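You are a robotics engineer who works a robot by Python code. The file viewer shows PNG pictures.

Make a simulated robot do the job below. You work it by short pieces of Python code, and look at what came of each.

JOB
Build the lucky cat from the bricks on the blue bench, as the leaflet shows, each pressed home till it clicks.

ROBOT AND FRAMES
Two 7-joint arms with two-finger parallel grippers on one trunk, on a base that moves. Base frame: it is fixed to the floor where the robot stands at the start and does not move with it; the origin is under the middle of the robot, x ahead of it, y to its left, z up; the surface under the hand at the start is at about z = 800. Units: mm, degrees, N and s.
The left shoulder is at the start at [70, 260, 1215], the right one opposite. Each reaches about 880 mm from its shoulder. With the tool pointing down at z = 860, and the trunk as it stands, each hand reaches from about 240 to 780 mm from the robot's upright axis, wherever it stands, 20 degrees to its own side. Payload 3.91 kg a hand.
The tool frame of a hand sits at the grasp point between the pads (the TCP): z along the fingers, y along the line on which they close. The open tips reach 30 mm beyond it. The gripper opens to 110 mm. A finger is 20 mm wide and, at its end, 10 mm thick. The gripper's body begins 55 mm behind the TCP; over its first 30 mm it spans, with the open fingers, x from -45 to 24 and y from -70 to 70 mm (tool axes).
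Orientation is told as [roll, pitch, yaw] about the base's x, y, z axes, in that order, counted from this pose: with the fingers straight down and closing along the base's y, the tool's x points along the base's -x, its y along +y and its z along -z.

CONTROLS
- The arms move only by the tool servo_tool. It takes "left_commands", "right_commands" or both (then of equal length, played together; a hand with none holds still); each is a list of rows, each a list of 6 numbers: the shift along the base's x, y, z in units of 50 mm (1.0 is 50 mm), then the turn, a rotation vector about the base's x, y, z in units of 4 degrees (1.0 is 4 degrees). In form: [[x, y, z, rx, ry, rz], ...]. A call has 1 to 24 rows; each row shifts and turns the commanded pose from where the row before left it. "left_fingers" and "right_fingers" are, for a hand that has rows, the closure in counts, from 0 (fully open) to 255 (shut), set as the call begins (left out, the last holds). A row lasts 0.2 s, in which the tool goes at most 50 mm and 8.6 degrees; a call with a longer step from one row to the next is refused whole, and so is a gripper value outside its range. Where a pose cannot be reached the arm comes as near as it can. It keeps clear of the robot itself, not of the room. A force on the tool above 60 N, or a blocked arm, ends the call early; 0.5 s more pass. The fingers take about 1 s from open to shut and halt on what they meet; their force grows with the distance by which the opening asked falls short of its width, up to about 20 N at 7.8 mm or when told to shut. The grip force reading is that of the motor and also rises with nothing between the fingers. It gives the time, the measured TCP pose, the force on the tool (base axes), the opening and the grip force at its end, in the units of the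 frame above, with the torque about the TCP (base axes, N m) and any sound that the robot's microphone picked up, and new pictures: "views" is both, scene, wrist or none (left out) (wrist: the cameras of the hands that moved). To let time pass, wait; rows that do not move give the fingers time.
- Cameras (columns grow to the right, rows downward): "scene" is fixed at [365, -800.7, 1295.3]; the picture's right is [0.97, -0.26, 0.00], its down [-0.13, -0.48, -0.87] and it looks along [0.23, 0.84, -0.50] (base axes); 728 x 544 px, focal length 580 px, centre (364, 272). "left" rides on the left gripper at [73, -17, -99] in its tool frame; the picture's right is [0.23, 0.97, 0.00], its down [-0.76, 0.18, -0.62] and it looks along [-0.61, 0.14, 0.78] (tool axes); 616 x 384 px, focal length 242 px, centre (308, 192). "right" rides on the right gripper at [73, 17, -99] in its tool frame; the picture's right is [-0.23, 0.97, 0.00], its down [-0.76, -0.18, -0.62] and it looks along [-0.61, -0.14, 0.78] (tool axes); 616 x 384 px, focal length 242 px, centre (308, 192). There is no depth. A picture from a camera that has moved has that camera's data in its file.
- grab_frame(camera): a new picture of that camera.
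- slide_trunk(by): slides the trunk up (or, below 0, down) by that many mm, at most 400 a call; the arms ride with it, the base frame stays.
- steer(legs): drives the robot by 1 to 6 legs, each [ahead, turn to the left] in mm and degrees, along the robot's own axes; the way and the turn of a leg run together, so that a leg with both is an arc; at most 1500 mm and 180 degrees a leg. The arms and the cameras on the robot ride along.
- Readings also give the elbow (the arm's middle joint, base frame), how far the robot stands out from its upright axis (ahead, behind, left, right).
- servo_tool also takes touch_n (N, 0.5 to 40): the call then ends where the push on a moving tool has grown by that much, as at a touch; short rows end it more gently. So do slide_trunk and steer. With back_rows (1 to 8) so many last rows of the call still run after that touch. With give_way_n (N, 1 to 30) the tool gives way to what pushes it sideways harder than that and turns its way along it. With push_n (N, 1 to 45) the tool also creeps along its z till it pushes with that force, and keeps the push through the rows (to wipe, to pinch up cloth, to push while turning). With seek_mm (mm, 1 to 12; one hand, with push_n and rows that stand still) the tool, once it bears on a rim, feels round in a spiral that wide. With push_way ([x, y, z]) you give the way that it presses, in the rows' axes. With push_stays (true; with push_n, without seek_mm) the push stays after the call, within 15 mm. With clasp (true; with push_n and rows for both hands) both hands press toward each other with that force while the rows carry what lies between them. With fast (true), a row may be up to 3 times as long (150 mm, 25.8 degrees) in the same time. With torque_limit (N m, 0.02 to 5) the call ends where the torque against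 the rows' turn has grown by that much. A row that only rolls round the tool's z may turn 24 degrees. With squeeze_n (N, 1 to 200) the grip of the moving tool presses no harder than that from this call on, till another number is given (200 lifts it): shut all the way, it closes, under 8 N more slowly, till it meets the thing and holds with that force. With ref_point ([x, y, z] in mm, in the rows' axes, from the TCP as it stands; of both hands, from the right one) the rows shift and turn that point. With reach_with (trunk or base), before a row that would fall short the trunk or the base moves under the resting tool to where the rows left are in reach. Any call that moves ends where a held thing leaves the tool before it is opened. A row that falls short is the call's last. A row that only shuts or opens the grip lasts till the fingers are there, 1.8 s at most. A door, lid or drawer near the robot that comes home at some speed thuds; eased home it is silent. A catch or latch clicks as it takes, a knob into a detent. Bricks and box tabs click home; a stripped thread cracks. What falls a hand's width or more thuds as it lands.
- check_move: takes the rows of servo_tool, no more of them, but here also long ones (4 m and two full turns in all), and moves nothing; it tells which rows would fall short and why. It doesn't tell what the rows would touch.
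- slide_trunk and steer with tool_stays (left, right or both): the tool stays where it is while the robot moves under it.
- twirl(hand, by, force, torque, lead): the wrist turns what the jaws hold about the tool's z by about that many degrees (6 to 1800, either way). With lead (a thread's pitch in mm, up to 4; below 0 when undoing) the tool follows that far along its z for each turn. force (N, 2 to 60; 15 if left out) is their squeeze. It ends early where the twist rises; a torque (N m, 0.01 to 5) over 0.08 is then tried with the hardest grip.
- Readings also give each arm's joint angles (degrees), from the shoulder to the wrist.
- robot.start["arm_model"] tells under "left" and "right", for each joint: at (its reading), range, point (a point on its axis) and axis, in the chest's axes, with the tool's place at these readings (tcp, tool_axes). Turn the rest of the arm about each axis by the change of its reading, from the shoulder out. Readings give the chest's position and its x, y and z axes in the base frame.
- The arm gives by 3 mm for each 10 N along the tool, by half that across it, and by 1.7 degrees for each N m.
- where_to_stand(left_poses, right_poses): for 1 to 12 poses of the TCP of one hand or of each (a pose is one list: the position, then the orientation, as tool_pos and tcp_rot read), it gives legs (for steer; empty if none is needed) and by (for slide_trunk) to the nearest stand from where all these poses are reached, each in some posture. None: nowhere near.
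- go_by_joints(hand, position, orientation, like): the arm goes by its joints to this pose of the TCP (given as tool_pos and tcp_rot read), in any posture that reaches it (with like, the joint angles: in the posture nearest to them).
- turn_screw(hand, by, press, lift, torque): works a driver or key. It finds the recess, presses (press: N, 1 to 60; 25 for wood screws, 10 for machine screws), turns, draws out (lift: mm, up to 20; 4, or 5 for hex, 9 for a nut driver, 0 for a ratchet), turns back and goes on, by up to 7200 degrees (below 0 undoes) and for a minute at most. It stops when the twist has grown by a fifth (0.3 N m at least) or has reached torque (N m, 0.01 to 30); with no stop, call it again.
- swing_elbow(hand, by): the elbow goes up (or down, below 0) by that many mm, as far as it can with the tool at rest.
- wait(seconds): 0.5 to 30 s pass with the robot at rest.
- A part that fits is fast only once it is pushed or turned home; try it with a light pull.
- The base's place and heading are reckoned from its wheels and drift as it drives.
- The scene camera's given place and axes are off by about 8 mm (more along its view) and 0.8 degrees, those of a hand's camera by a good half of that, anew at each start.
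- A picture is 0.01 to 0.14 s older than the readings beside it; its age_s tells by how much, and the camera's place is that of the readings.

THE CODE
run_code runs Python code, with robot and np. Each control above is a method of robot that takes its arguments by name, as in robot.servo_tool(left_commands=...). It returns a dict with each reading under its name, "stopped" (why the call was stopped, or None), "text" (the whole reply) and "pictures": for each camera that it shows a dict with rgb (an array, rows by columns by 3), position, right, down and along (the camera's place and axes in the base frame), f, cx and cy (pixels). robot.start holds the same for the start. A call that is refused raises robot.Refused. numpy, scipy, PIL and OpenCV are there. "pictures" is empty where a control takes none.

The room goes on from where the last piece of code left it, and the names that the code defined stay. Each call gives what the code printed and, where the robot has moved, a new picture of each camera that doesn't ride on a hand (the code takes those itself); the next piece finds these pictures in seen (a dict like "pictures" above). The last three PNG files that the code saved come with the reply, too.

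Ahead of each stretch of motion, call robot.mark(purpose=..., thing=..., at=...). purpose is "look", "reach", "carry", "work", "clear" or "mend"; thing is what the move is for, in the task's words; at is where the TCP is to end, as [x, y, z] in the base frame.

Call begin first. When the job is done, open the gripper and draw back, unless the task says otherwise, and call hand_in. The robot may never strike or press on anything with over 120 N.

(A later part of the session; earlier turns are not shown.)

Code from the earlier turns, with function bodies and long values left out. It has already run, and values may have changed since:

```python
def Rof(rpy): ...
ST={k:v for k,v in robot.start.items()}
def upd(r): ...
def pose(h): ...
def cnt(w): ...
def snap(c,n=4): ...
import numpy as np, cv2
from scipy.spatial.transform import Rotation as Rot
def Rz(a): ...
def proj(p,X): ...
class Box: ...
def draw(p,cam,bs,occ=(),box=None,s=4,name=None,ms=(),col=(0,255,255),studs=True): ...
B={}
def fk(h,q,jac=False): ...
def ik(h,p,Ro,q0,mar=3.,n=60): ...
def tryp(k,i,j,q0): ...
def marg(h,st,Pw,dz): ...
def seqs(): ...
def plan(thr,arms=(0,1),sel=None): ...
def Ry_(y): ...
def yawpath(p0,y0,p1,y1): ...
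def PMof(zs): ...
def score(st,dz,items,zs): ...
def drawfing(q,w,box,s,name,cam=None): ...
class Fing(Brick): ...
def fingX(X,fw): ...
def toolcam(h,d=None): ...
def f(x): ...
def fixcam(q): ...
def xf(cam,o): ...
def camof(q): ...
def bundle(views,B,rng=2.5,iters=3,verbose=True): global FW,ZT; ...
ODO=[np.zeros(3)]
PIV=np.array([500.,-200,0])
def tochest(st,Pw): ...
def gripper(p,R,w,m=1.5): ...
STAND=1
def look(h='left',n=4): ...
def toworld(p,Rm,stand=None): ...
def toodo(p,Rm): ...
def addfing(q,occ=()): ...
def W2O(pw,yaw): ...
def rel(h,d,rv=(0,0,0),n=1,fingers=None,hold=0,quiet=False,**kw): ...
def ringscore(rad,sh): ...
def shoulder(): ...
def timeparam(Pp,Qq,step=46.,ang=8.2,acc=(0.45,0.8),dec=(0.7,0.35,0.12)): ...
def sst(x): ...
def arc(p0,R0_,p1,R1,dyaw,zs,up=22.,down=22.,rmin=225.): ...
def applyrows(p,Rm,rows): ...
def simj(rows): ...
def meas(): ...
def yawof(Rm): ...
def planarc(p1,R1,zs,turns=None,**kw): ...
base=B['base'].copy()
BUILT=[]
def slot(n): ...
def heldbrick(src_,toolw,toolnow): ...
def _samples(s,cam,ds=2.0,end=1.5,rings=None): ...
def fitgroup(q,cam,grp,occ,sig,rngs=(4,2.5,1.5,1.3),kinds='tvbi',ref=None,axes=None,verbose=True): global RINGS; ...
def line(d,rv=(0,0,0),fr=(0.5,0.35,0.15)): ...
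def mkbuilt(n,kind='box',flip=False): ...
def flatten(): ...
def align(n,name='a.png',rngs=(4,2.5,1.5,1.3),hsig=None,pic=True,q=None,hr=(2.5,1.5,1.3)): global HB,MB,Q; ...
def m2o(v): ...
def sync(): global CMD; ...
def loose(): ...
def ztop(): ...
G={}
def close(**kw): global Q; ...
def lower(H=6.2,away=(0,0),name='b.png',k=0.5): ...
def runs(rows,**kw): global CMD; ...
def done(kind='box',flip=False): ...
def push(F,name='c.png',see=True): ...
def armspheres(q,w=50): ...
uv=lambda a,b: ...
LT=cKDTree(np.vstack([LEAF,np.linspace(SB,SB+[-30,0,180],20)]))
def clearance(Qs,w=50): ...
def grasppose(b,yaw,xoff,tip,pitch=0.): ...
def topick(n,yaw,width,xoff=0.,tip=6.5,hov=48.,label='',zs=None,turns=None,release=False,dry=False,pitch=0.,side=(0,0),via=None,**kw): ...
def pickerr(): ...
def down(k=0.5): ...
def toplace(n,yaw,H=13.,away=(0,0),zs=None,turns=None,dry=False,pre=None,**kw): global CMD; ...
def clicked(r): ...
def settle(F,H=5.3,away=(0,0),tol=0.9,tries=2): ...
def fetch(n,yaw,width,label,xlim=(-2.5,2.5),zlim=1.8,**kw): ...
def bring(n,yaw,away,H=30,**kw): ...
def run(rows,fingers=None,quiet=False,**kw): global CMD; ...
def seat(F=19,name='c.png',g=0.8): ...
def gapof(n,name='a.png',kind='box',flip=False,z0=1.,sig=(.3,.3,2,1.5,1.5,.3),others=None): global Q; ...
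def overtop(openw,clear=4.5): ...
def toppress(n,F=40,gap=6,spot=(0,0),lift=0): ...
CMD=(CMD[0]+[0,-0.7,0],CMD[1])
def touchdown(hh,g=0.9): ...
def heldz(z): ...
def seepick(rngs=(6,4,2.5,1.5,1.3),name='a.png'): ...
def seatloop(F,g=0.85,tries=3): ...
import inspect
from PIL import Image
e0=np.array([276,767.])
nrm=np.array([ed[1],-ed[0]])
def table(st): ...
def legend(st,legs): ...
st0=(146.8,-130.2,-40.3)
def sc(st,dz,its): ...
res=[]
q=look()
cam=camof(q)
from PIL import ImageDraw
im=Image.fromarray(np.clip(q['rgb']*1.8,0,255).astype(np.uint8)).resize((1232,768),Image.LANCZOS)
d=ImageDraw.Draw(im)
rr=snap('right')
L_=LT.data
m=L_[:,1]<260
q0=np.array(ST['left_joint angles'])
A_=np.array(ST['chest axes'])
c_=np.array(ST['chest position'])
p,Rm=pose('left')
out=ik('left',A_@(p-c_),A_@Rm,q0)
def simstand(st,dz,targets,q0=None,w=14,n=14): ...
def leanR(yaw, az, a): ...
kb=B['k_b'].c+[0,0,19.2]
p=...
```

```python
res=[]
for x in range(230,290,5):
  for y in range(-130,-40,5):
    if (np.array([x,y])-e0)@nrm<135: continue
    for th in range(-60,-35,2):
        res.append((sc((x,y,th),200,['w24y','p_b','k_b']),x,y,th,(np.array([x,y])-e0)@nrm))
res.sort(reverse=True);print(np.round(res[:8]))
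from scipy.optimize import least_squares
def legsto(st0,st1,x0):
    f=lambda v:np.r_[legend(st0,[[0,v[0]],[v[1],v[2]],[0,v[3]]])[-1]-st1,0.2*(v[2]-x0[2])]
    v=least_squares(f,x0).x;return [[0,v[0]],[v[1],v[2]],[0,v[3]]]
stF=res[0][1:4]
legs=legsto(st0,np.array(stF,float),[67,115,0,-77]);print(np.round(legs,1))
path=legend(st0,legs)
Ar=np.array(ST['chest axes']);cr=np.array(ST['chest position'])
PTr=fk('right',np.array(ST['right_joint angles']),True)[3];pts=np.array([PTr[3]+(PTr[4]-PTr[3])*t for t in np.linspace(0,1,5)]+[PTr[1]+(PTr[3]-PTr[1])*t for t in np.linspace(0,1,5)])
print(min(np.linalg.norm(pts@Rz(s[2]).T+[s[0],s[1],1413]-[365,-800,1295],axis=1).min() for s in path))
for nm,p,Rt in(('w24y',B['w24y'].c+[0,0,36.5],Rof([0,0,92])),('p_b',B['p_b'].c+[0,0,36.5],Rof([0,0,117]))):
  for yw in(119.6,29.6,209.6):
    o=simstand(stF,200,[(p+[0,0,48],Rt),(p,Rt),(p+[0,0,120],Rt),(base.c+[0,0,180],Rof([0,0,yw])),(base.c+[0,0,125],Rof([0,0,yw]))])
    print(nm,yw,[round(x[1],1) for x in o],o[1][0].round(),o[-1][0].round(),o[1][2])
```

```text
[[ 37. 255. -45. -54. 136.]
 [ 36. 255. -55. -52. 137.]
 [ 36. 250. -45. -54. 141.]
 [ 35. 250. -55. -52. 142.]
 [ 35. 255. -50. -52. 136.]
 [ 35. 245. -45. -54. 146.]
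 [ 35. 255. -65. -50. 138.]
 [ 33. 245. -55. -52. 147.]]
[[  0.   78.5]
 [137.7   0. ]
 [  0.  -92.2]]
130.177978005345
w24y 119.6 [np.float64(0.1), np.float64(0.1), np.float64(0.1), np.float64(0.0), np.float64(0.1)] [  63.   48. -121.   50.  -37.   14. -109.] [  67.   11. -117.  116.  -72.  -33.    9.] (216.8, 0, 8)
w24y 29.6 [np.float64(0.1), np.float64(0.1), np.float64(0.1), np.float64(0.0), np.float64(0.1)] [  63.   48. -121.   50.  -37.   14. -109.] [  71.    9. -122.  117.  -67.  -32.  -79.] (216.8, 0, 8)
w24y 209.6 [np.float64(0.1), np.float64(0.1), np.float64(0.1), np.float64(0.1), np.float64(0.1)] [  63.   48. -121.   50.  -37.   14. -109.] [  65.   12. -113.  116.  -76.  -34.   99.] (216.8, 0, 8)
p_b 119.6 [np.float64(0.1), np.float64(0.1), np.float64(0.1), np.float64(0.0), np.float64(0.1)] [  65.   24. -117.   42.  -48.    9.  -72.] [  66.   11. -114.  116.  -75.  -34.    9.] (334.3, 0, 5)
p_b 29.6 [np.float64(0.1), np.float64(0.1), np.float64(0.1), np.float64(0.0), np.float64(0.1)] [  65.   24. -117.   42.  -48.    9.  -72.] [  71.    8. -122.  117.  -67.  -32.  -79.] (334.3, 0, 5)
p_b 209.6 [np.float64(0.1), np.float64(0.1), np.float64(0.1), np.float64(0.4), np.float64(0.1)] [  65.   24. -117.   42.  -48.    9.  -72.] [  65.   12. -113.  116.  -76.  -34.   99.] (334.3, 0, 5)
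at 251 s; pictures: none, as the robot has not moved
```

```python
stF=np.array([248,-58,-52.])
f=lambda v:legend(st0,[[15,v[0]],[v[1],0],[15,v[2]]])[-1]-stF
v=least_squares(f,[75,100,-90]).x;legs=[[15,float(v[0])],[float(v[1]),0],[15,float(v[2])]];print(np.round(legs,1),sc(stF,200,['w24y','p_b','k_b']))
robot.mark(purpose='clear',thing='pink 1x2 brick',at=[float(x) for x in CMD[0]+[0,0,62]])
run([[0]*6]+line([0,0,62],fr=(.3,.45,.25)),fingers=cnt(48))
Q=qa=look();qa['occ']=gripper(*toworld(*qa['tool']),qa['w']);cam=camof(qa)
grp=[b.copy() for b in [base]+BUILT];fitgroup(qa,cam,grp,qa['occ'],[10,10,.7,.15,.15,3],(4,3,2,1.5,1.3));print(grp[0].c,grp[0].yaw,base.c,base.yaw)
PRE=(grp[0].c.copy(),grp[0].yaw)
robot.mark(purpose='reach',thing='white 2x4 brick',at=[997.,-81.,835.])
r=upd(robot.steer(legs=legs));print(r['stopped'],r['robot x, y, heading'],r['left_tool_pos'],r['left_tcp_rot'],r.get('heard'))
sync();STAND+=1;ODO.append(ODO[-1].copy())
Q=q=look();q['occ']=gripper(*toworld(*q['tool']),q['w']);cam=camof(q)
draw(q,cam,[base]+BUILT,q['occ'],s=2,name='a.png')
```

```text
[[ 15.   84.7]
 [103.8   0. ]
 [ 15.  -96.4]] 32.08722511569416
 t 253.2 pos [488.6, -174.3, 980.3] [0.1, 0.2, 119.7] F [-0.1, 0.3, -0.8] w 47.8 j7 0.2 lag [ 0.89  1.93 -0.2 ]
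  fit base x [ 0.4  -0.44  0.16 -0.02 -0.13 -0.07] sd [0.11 0.08 0.21 0.06 0.07 0.06] n 871 med {'t': 0.21, 'i': 0.23, 'b': 0.22, 'v': 0.11}
[ 517.68 -223.48  798.81] -60.47531221003805 [ 517.87 -222.91  798.65] -60.402483583444976
None [249.5, -58.8, -55.2] [564.4, -194.8, 981.0] [0.3, 0.1, 104.5] None
at 263 s; pictures: scene, a.png
```

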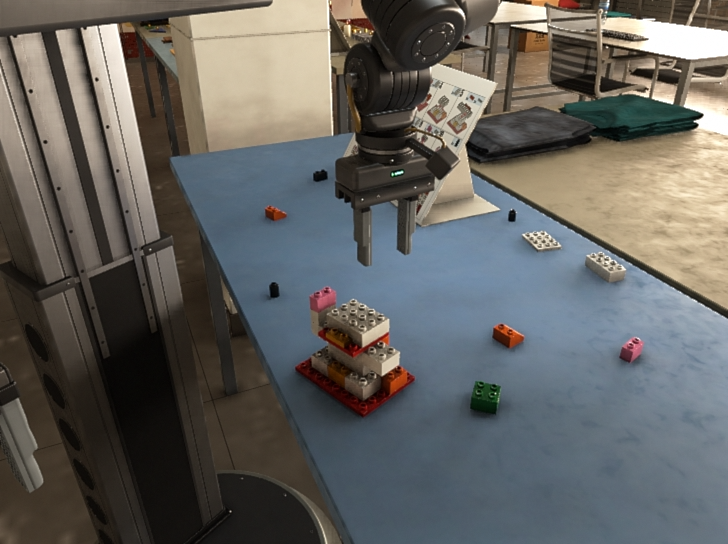

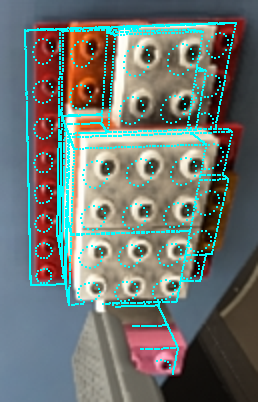

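```python
def reodo(q,ref=None,name='a.png'):
    ref=ref or (base.c.copy(),base.yaw)
    for it in range(2):
        q['occ']=gripper(*toworld(*q['tool']),q['w']);cam=camof(q)
        grp=[b.copy() for b in [base]+BUILT];fitgroup(q,cam,grp,q['occ'],[10,10,.7,.15,.15,3],(8,6,4,3,2,1.5,1.3));g=grp[0]
        po,Ro=toodo(g.c,g.R);o=ODO[STAND].copy();o[2]+=ref[1]-g.yaw
        o[:2]=(ref[0]-(Rz(o[2])@(po-PIV)+PIV))[:2];ODO[STAND]=o;print('ODO',o)
    q['occ']=gripper(*toworld(*q['tool']),q['w']);draw(q,camof(q),[base]+BUILT,q['occ'],s=3,name=name)
reodo(q,PRE)
print(sc((249.5,-58.8,-55.2),200,['w24y']),sc((249.5,-58.8,-55.2),200,['p_b']),sc((249.5,-58.8,-55.2),200,['k_b']))
topick('w24y',92.3,46,label='white 2x4 brick',dry=True)
```

```text
fit base x [ 1.98 -4.26 -0.91  0.   -0.29 -0.5 ] sd [0.07 0.07 0.18 0.06 0.06 0.06] n 1925 med {'t': 0.32, 'b': 0.35, 'i': 0.33, 'v': 0.53}
ODO [3.66 4.85 0.56]
  fit base x [ 0.28 -0.45 -1.03  0.02 -0.23 -0.12] sd [0.07 0.07 0.18 0.06 0.06 0.06] n 1914 med {'t': 0.31, 'b': 0.37, 'i': 0.33, 'v': 0.54}
ODO [3.7  4.74 0.61]
22.323443221185126 22.323443221185126 17.054742298526985
plan: rows 14 fast False dyaw -13 ikerr 0.5 end J [  70.   55. -122.   62.  -41.   10. -109.] | every row is in reach
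  leaflet clearance (220.4, 16, 8) J at grasp [  62.   50. -122.   51.  -36.   14. -109.] j7 max 109.0
at 263 s; pictures: scene, a.png
```

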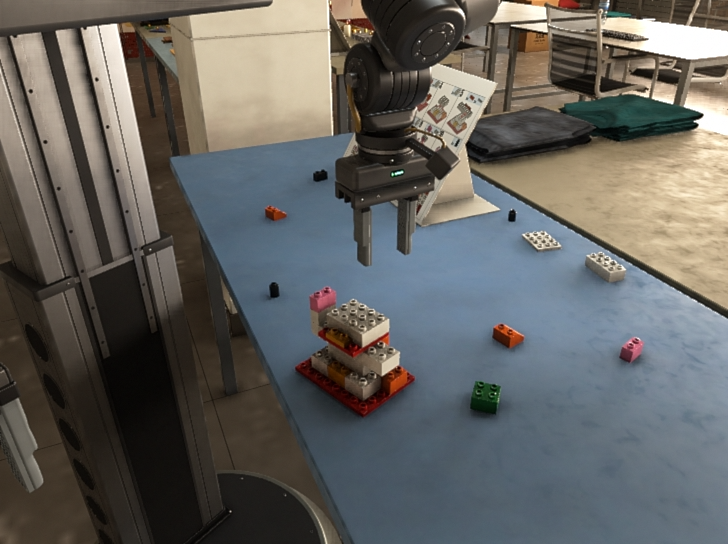

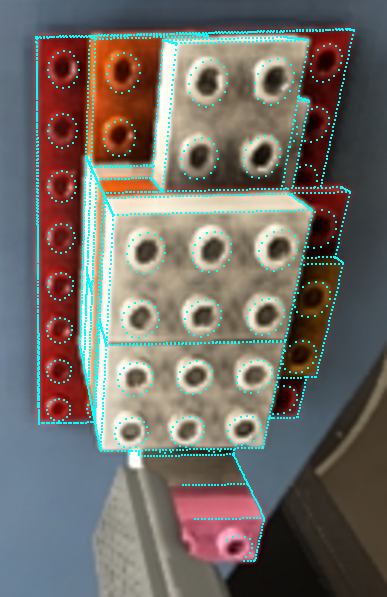

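```python
ok=fetch('w24y',92.3,48,'white 2x4 brick');print(ok)
```

```text
plan: rows 14 fast False dyaw -13 ikerr 0.5 end J [  70.   55. -122.   62.  -41.   10. -109.] | every row is in reach
  leaflet clearance (220.4, 16, 8) J at grasp [  62.   50. -122.   51.  -36.   14. -109.] j7 max 109.0
 t 265.7 pos [995.9, -87.4, 884.7] [0.3, 0.3, 91.7] F [-0.1, -0.1, 0.9] w 47.8 j7 -110.0 lag [0.79 3.36 1.55]
  fit w24y x [-0.31 -0.63  0.38 -0.05 -0.03 -0.44] sd [0.15 0.07 0.31 0.14 0.14 0.13] n 311 med {'t': 0.12, 'b': 0.22, 'i': 0.2, 'v': 0.17}
  brick in tool [ 3.22  1.25 85.24] yaw err 0.41 world [998.27 -81.05 799.03] 91.8
 t 266.9 pos [995.2, -92.1, 834.6] [0.4, 0.4, 91.3] F [-0.6, -0.1, 0.4] w 47.8 j7 -110.7 lag [ 0.48  0.29 -0.07]
  fit w24y x [-0.42  0.58 -0.11 -0.03 -0.02  0.01] sd [0.15 0.06 0.2  0.14 0.13 0.11] n 263 med {'t': 0.15, 'b': 0.28, 'i': 0.19, 'v': 0.16}
  brick in tool [-0.58  1.3  35.28] yaw err -0.06 world [997.7  -81.49 798.54] 91.8
  left over [-0.58  1.3  -1.22]
 t 267.7 pos [995.2, -92.1, 834.3] [0.4, 0.4, 91.3] F [1.2, -0.5, 0.3] w 30.8 j7 -110.7 lag [ 0.4   0.25 -0.36]
  fit w24y x [-0.07 -0.12 -0.2   0.01 -0.14 -0.11] sd [0.15 0.07 0.22 0.24 0.23 0.13] n 205 med {'t': 0.21, 'b': 0.15, 'i': 0.19, 'v': 0.06}
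  held [-0.67 -0.12 35.08]
True
at 268 s; pictures: scene, a.png, b.png
```

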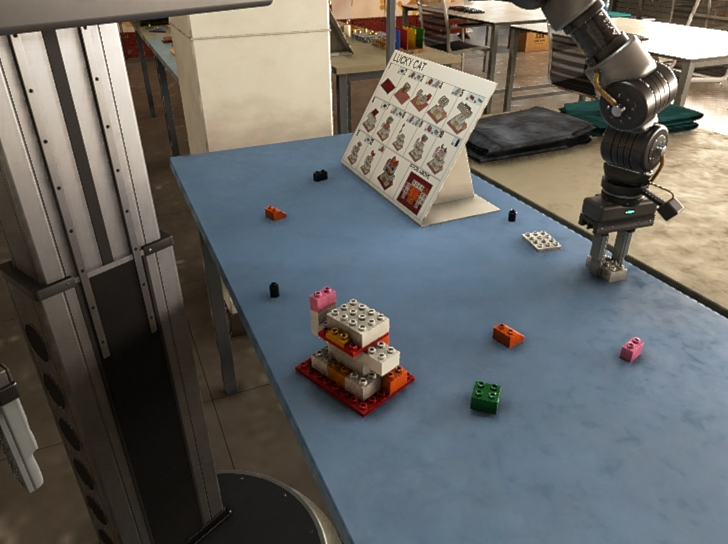

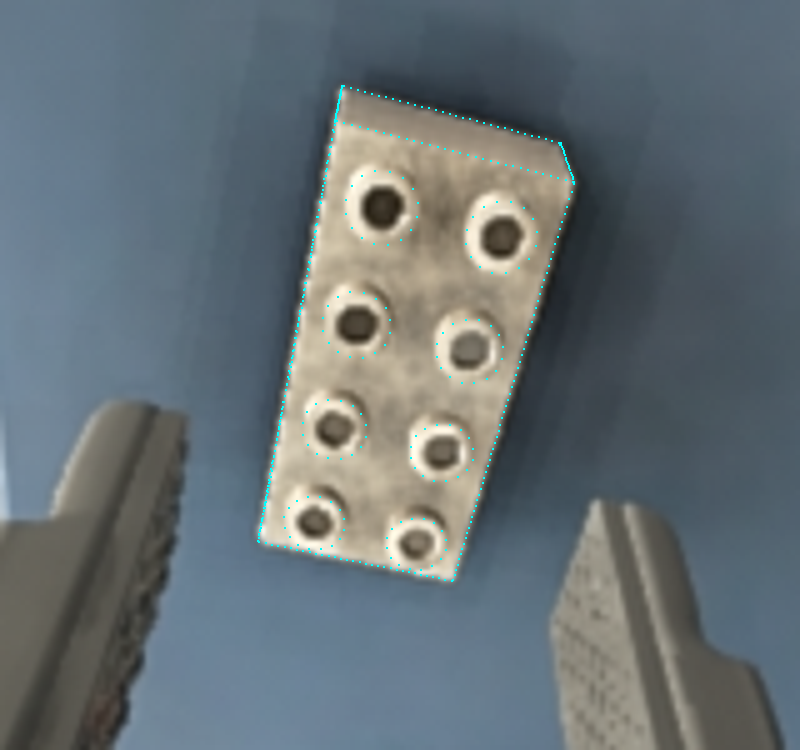

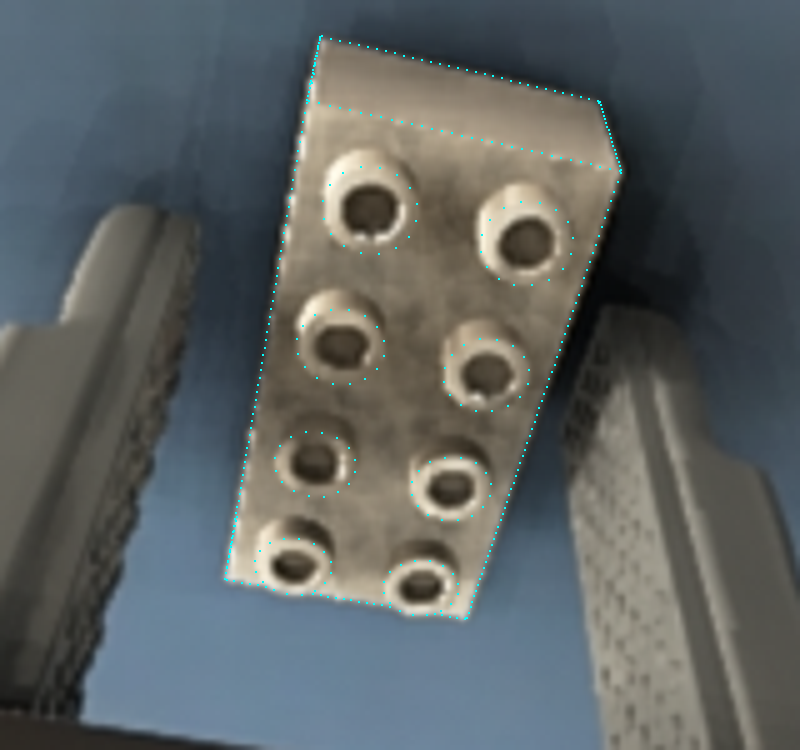

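```python
if toplace('w24b',base.yaw+180,H=13):
    e_,er=G['e']
    if np.abs(er).max()<2.5 and np.abs(e_[:2]).max()<8 and e_[2]>6: lower(H=6.0)
print(G['e'])
```

```text
plan: rows 16 fast False dyaw 28 ikerr 0.1 end J [  68.   15. -116.  122.  -74.  -35.   11.] | every row is in reach
  leaflet clearance (225.6, 0, 8) j7 max 110.0
 t 271.6 pos [529.7, -221.8, 937.2] [0.2, 0.1, 119.0] F [-0.7, -0.1, -1.0] w 30.8 j7 11.0 lag [ 1.61 -1.1   0.87]
  fit base x [-0.27 -0.3   0.26  0.1  -0.26  0.01] sd [0.07 0.07 0.15 0.07 0.06 0.06] n 1148 med {'t': 0.36, 'b': 0.19, 'i': 0.25, 'v': 0.13}
  fit w24y x [-0.16  0.01  0.35 -0.    0.31 -0.06] sd [0.16 0.08 0.23 0.25 0.26 0.15] n 203 med {'t': 0.21, 'b': 0.05, 'i': 0.26, 'v': 0.13}
  ERR [ 2.59  1.57 12.62] rot [0.03 0.14 0.18] in tool [-0.78 -0.11 35.43] | model [ 517.82 -223.1   798.89] -60.39
 t 272.3 pos [528.7, -220.4, 930.2] [0.2, 0.1, 119.0] F [-0.4, -0.1, -0.7] w 30.8 j7 10.5 lag [ 2.   -0.46  0.36]
  fit base x [-0.17  0.5   0.01  0.08 -0.32  0.  ] sd [0.06 0.06 0.13 0.06 0.05 0.06] n 1110 med {'t': 0.36, 'b': 0.18, 'i': 0.18, 'v': 0.15}
  fit w24y x [-0.12  0.02  0.22 -0.03  0.21 -0.06] sd [0.15 0.07 0.23 0.25 0.25 0.14] n 205 med {'t': 0.23, 'b': 0.06, 'i': 0.24, 'v': 0.08}
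  ERR [0.12 0.66 6.48] rot [-0.04  0.31  0.15] in tool [-0.76 -0.09 35.3 ] | model [ 518.52 -223.07  798.64] -60.39
(array([0.12, 0.66, 6.48]), array([-0.04,  0.31,  0.15]))
at 272 s; pictures: scene, a.png, b.png
```

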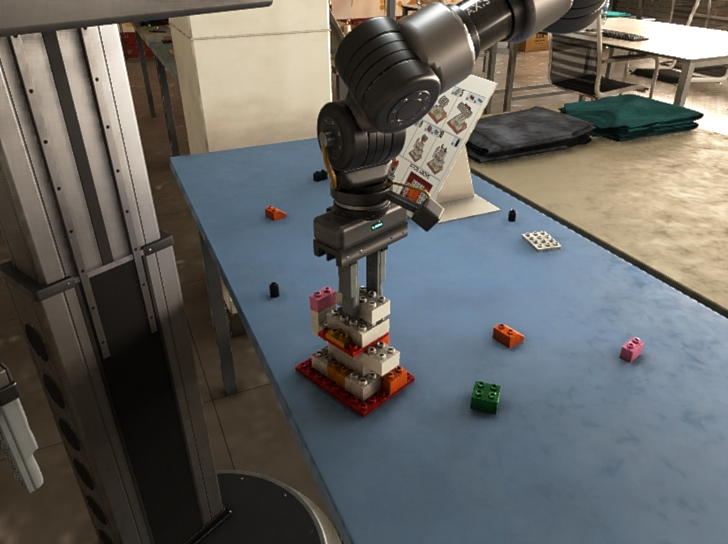

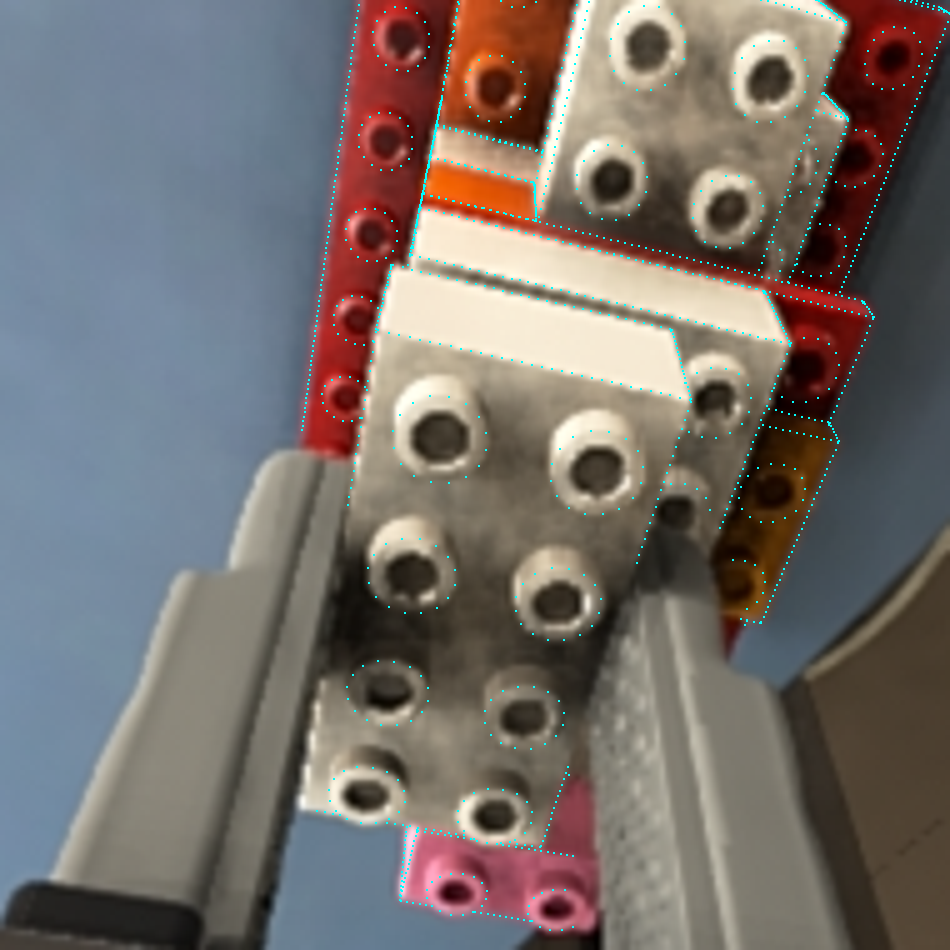

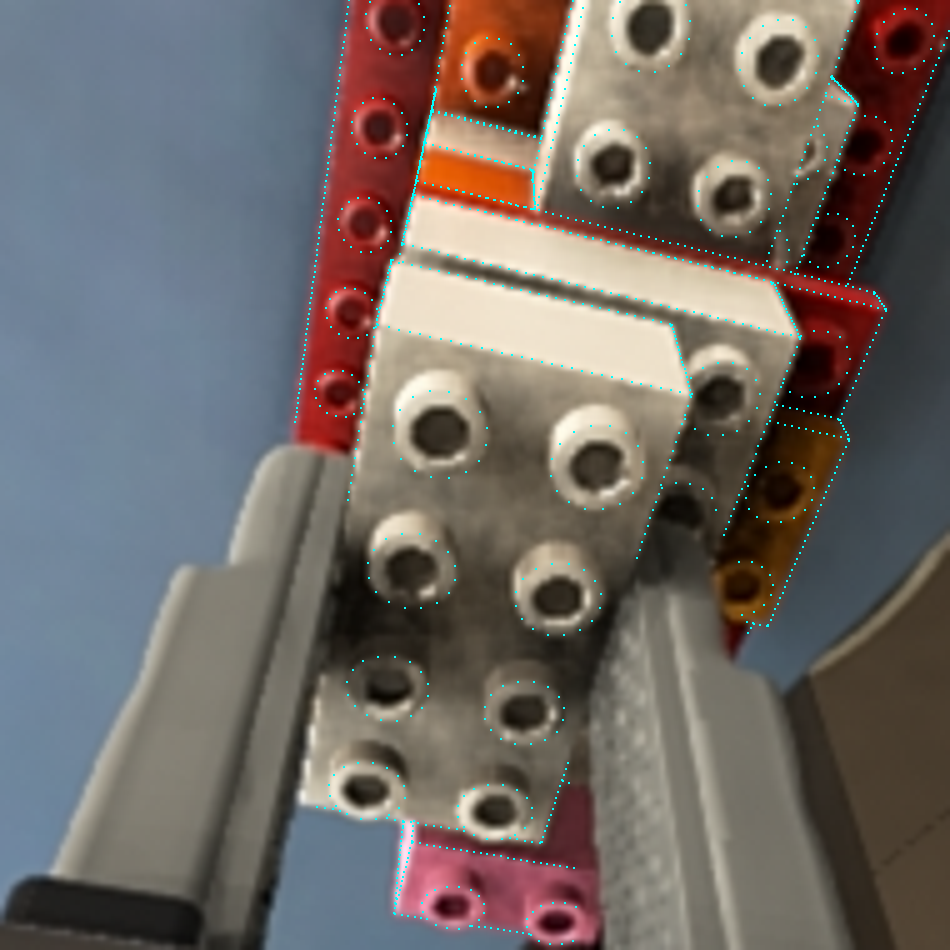

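```python
r=seat(17);print(clicked(r),G['e'])
```

```text
t 274.0 pos [526.6, -220.0, 928.3] [0.1, 0.2, 118.5] F [-0.3, 0.8, 1.4] w 30.8 j7 9.9 lag [ 0.11  0.18 14.89]
   >> stopped in row 6 (left hand): the force on the tool changed by as much as was asked; the commanded pose now lies on the row's line, as far along as th
  fit base x [ 0.08  0.33  0.16  0.11 -0.25  0.01] sd [0.06 0.05 0.12 0.06 0.05 0.06] n 1113 med {'t': 0.34, 'b': 0.15, 'i': 0.23, 'v': 0.14}
  fit w24y x [-0.1   0.03  0.15 -0.07  0.4  -0.12] sd [0.17 0.09 0.26 0.31 0.27 0.14] n 203 med {'t': 0.26, 'b': 0.08, 'i': 0.22, 'v': 0.28}
  ERR [-1.14 -0.65  3.73] rot [-0.01  0.11 -0.32] in tool [-0.71 -0.08 35.23] | model [ 519.19 -223.23  798.78] -60.37
False (array([-1.14, -0.65,  3.73]), array([-0.01,  0.11, -0.32]))
at 274 s; pictures: scene, c.png
```

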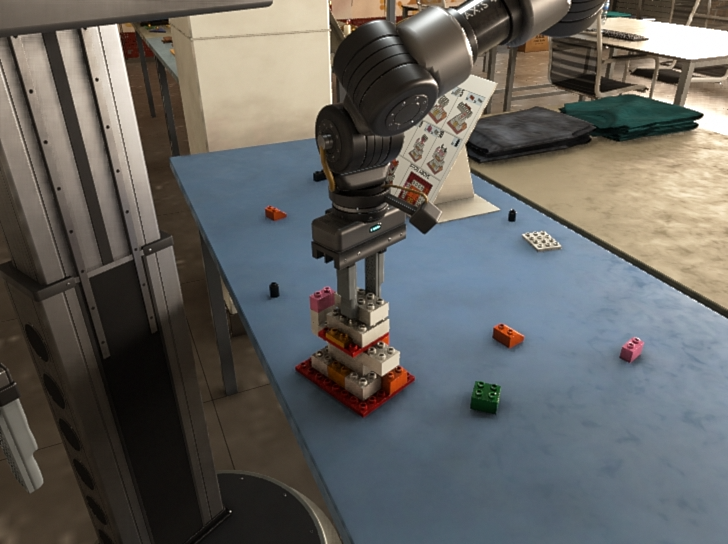

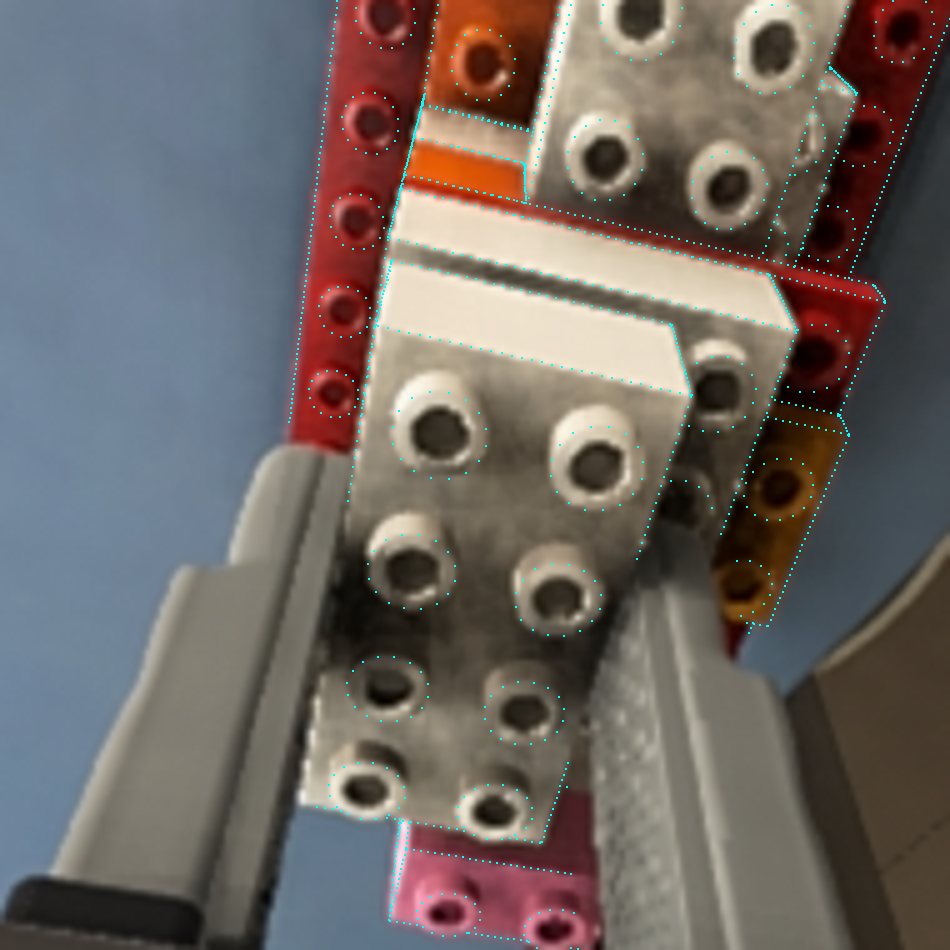

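```python
r=seat(17,g=0.75);print(clicked(r),G['e'])
```

```text
t 275.9 pos [526.7, -222.0, 926.9] [0.1, 0.2, 118.9] F [0.4, -0.6, 0.9] w 30.8 j7 10.2 lag [-0.64 -1.31 12.1 ]
   >> stopped in row 7 (left hand): the force on the tool changed by as much as was asked; the commanded pose now lies on the row's line, as far along as th
  fit base x [-1.03 -1.05  0.02  0.16 -0.23 -0.25] sd [0.06 0.06 0.12 0.06 0.05 0.06] n 1113 med {'t': 0.32, 'b': 0.16, 'i': 0.23, 'v': 0.12}
  fit w24y x [-0.41  0.12  0.17 -0.16  0.3  -0.01] sd [0.17 0.08 0.25 0.3  0.25 0.14] n 197 med {'t': 0.16, 'b': 0.06, 'i': 0.19, 'v': 0.09}
  ERR [ 0.25 -1.43  3.43] rot [-0.08  0.17  0.15] in tool [-1.04  0.02 35.25] | model [ 518.12 -222.99  798.63] -60.63
False (array([ 0.25, -1.43,  3.43]), array([-0.08,  0.17,  0.15]))
at 276 s; pictures: scene, c.png
```

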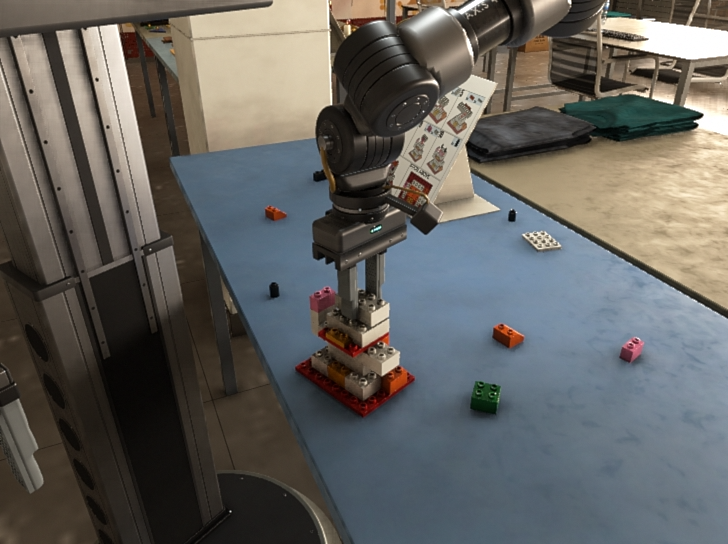

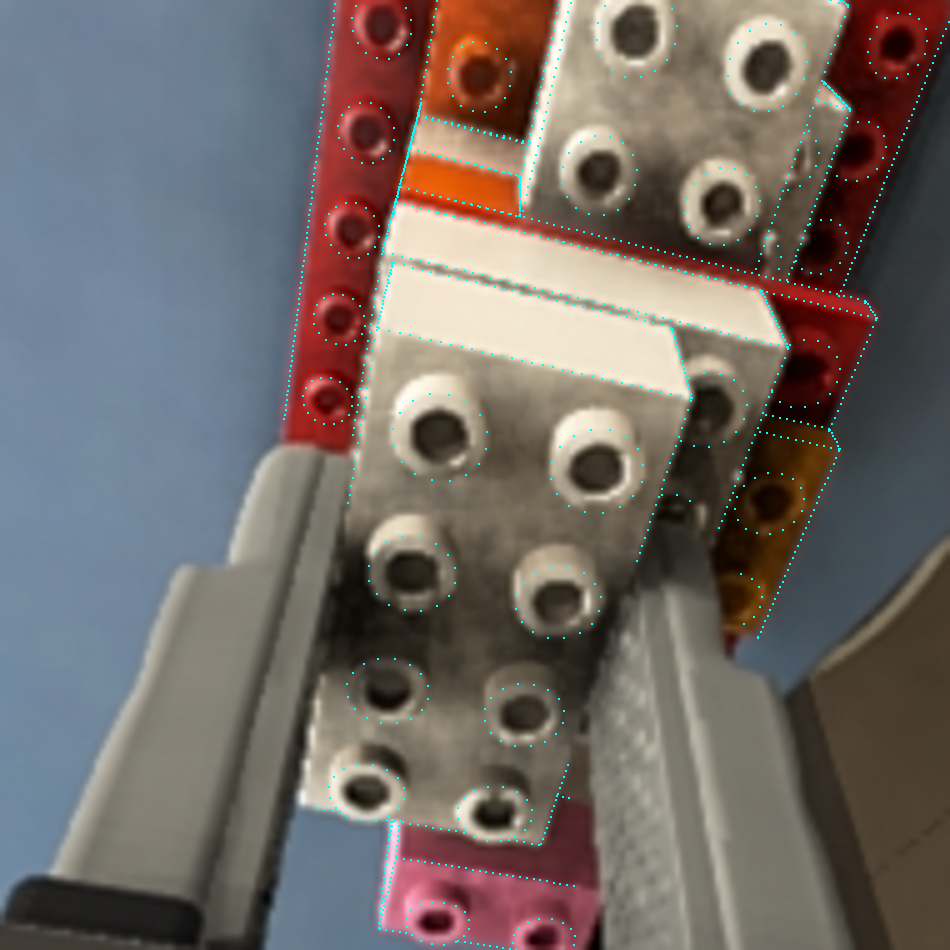

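```python
G['e']=(np.array([0.0,-1.43,3.43]),G['e'][1]*[1,1,0])
r=seat(17,g=0.9);print(clicked(r),G['e'])
```

```text
t 277.8 pos [528.8, -220.4, 925.4] [0.3, 0.3, 119.0] F [-0.1, 0.5, 0.4] w 30.8 j7 9.4 lag [ 0.34 -0.33 12.  ]
   >> stopped in row 7 (left hand): the force on the tool changed by as much as was asked; the commanded pose now lies on the row's line, as far along as th
  fit base x [ 0.32  1.38  0.03  0.14 -0.25  0.35] sd [0.06 0.06 0.13 0.06 0.05 0.05] n 1100 med {'t': 0.34, 'b': 0.15, 'i': 0.21, 'v': 0.12}
  fit w24y x [-0.23  0.05 -0.12 -0.1   0.44 -0.09] sd [0.16 0.08 0.24 0.29 0.25 0.14] n 202 med {'t': 0.21, 'b': 0.07, 'i': 0.21, 'v': 0.1}
  ERR [-0.23 -0.09  2.11] rot [-0.12 -0.18 -0.01] in tool [-0.83 -0.06 34.97] | model [ 519.92 -222.91  798.64] -60.28
False (array([-0.23, -0.09,  2.11]), array([-0.12, -0.18, -0.01]))
at 278 s; pictures: scene, c.png
```

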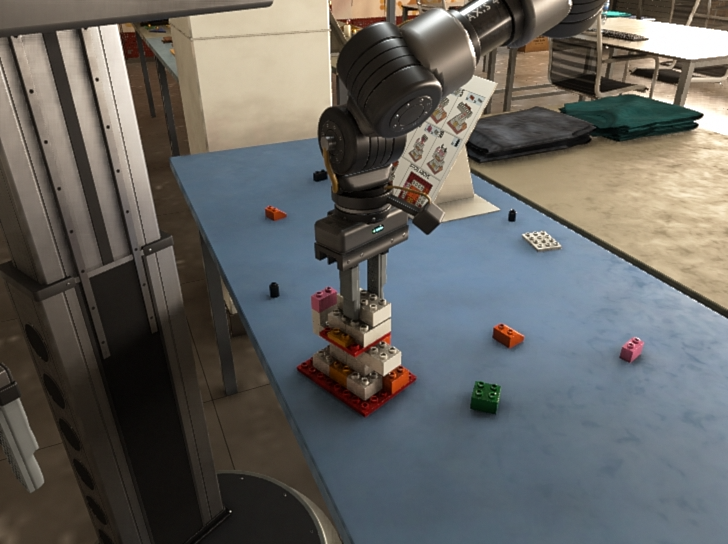

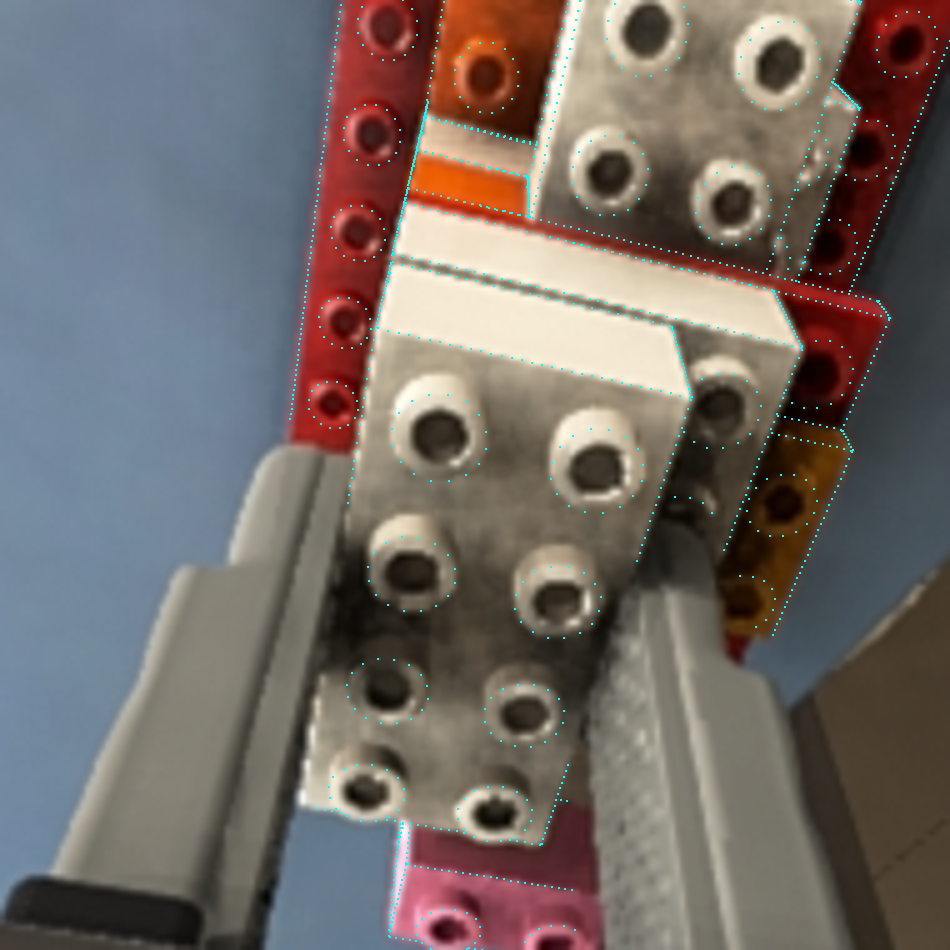

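```python
robot.mark(purpose='work',thing='white 2x4 brick',at=[float(x) for x in CMD[0]+[0,0,18]])
overtop(40)
e_,er=gapof('w24b',z0=2.)
if np.abs(e_[:2]).max()<1 and np.abs(er).max()<3:
    r=toppress('w24b',F=40,gap=6)
    print(gapof('w24b',name='b.png',z0=0.))
```

```text
t 279.0 pos [529.3, -218.7, 947.2] [0.2, 0.4, 119.2] F [-0.3, -0.1, 0.1] w 39.9 j7 13.9 lag [ 0.84  1.37 -1.02]
  fit base x [ 0.17  0.79  0.41  0.07 -0.14  0.08] sd [0.06 0.06 0.14 0.07 0.05 0.06] n 1233 med {'t': 0.35, 'b': 0.18, 'i': 0.26, 'v': 0.15}
  fit w24b x [-0.05 -0.16  0.43 -0.06 -0.36  0.01] sd [0.18 0.14 0.25 0.42 0.27 0.12] n 263 med {'t': 0.18, 'b': 0.32, 'i': 0.23, 'v': 0.06}
  sits w24b [-0.05 -0.16  2.43] [-0.06 -0.36  0.01]
  to spot [ 0.33 -0.55 -4.57]
 t 281.9 pos [530.2, -220.7, 943.1] [-0.1, 0.0, 119.1] F [1.6, 0.2, 3.4] w 5.8 j7 13.0 lag [ 1.61 -0.84 20.03]
   >> heard: click
   >> stopped in row 10 (left hand): the force on the tool changed by as much as was asked; the commanded pose now lies on the row's line, as far along as t
CLICK
  fit base x [-0.69 -0.12 -0.01  0.1  -0.2   0.14] sd [0.08 0.08 0.19 0.07 0.06 0.07] n 1127 med {'t': 0.38, 'b': 0.17, 'i': 0.2, 'v': 0.15}
  fit w24b x [ 0.    0.03  0.89 -0.11  0.41 -0.04] sd [0.24 0.18 0.67 0.54 0.71 0.21] n 106 med {'t': 0.09, 'b': 0.25, 'i': 0.6, 'v': 0.07}
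  sits w24b [0.   0.03 0.89] [-0.11  0.41 -0.04]
(array([0.  , 0.03, 0.89]), array([-0.11,  0.41, -0.04]))
at 282 s; pictures: scene, a.png, b.png
```

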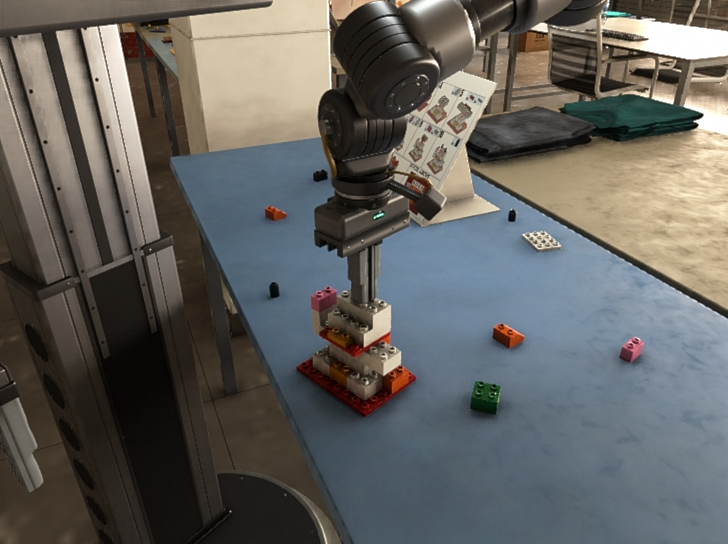

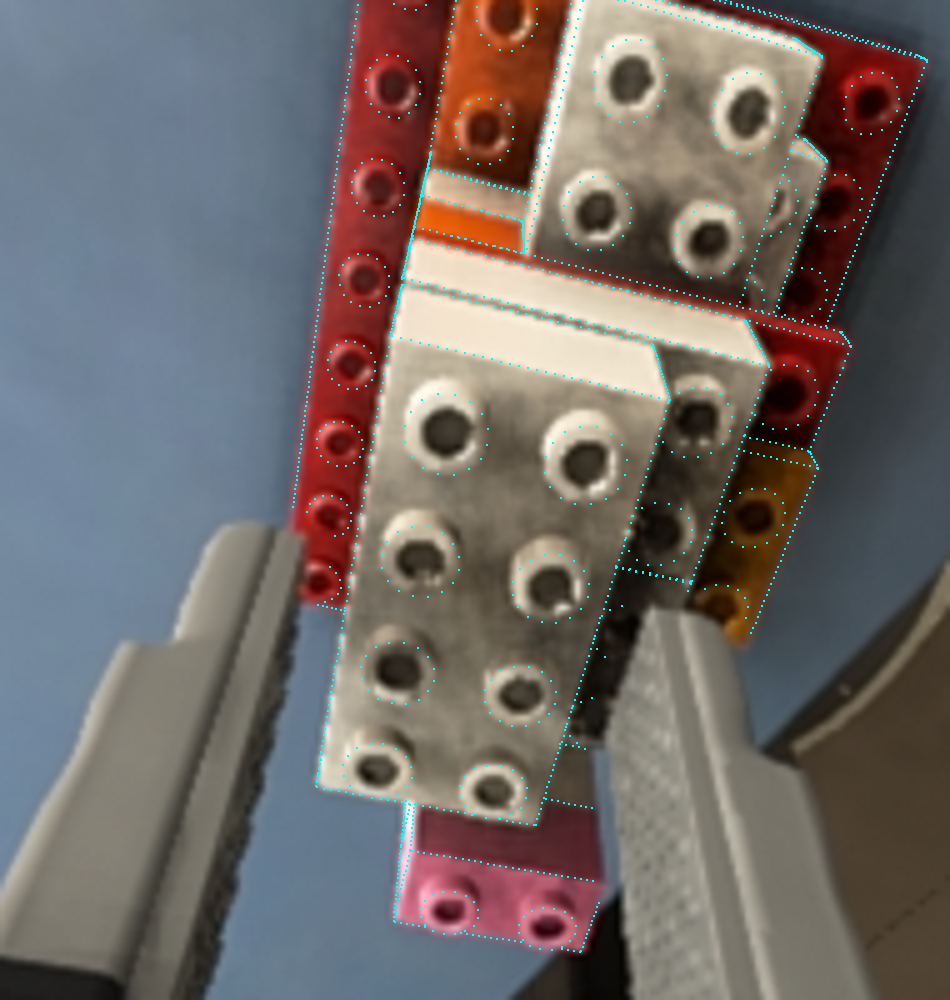

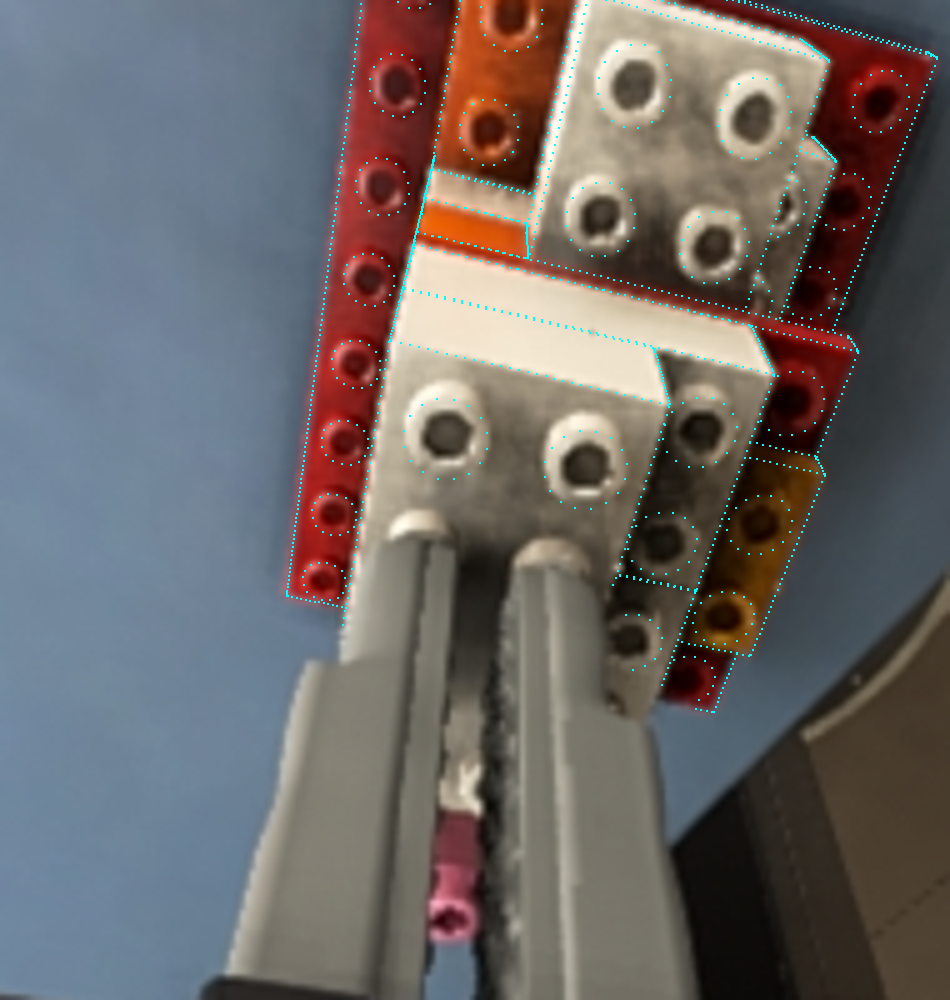

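```python
done()
ok=fetch('p_b',117.,46,'pink 1x2 brick',xoff=-4.2,tip=7.0,xlim=(-1.6,1.2),zlim=1.7);print(ok)
```

```text
plan: rows 13 fast False dyaw -3 ikerr 0.4 end J [  73.   31. -120.   58.  -49.    7.  -65.] | every row is in reach
  leaflet clearance (343.7, 14, 5) J at grasp [  67.   26. -122.   46.  -45.   11.  -68.] j7 max 68.0
 t 284.8 pos [890.1, -303.1, 884.0] [0.2, 0.0, 116.1] F [0.1, -0.8, 0.1] w 45.9 j7 -65.6 lag [ 0.85 -1.55  0.35]
  fit p_b x [-0.34 -0.11 -0.1   0.01 -0.02 -0.5 ] sd [0.1  0.29 0.54 0.15 0.15 0.56] n 135 med {'t': 0.12, 'b': 0.18, 'i': 0.26, 'v': 0.13}
  brick in tool [-5.59  0.59 85.07] yaw err 0.24 world [ 891.85 -289.18  798.55] 26.4
 t 285.9 pos [888.3, -301.0, 833.9] [0.2, 0.0, 116.1] F [0.8, -0.3, 0.3] w 45.9 j7 -68.6 lag [-0.25  0.34 -1.73]
  fit p_b x [-0.53  0.18 -0.3  -0.01 -0.02 -0.07] sd [0.08 0.26 0.38 0.15 0.14 0.46] n 142 med {'t': 0.19, 'b': 0.11, 'i': 0.18, 'v': 0.09}
  brick in tool [-3.8   1.48 35.72] yaw err 0.34 world [ 891.29 -289.26  798.35] 26.3
  left over [ 0.4   1.48 -1.28]
 t 286.9 pos [887.8, -301.0, 833.6] [0.1, 0.0, 116.1] F [0.8, -0.5, 1.3] w 31.1 j7 -68.5 lag [-0.71  0.29 -1.77]
  fit p_b x [-0.23 -0.02  0.21  0.01  0.17 -0.02] sd [0.3  0.15 0.44 0.29 0.48 0.35] n 79 med {'t': 0.29, 'b': 0.08, 'i': 0.26}
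  held [-4.   -0.02 35.94]
True
at 287 s; pictures: scene, a.png, b.png
```

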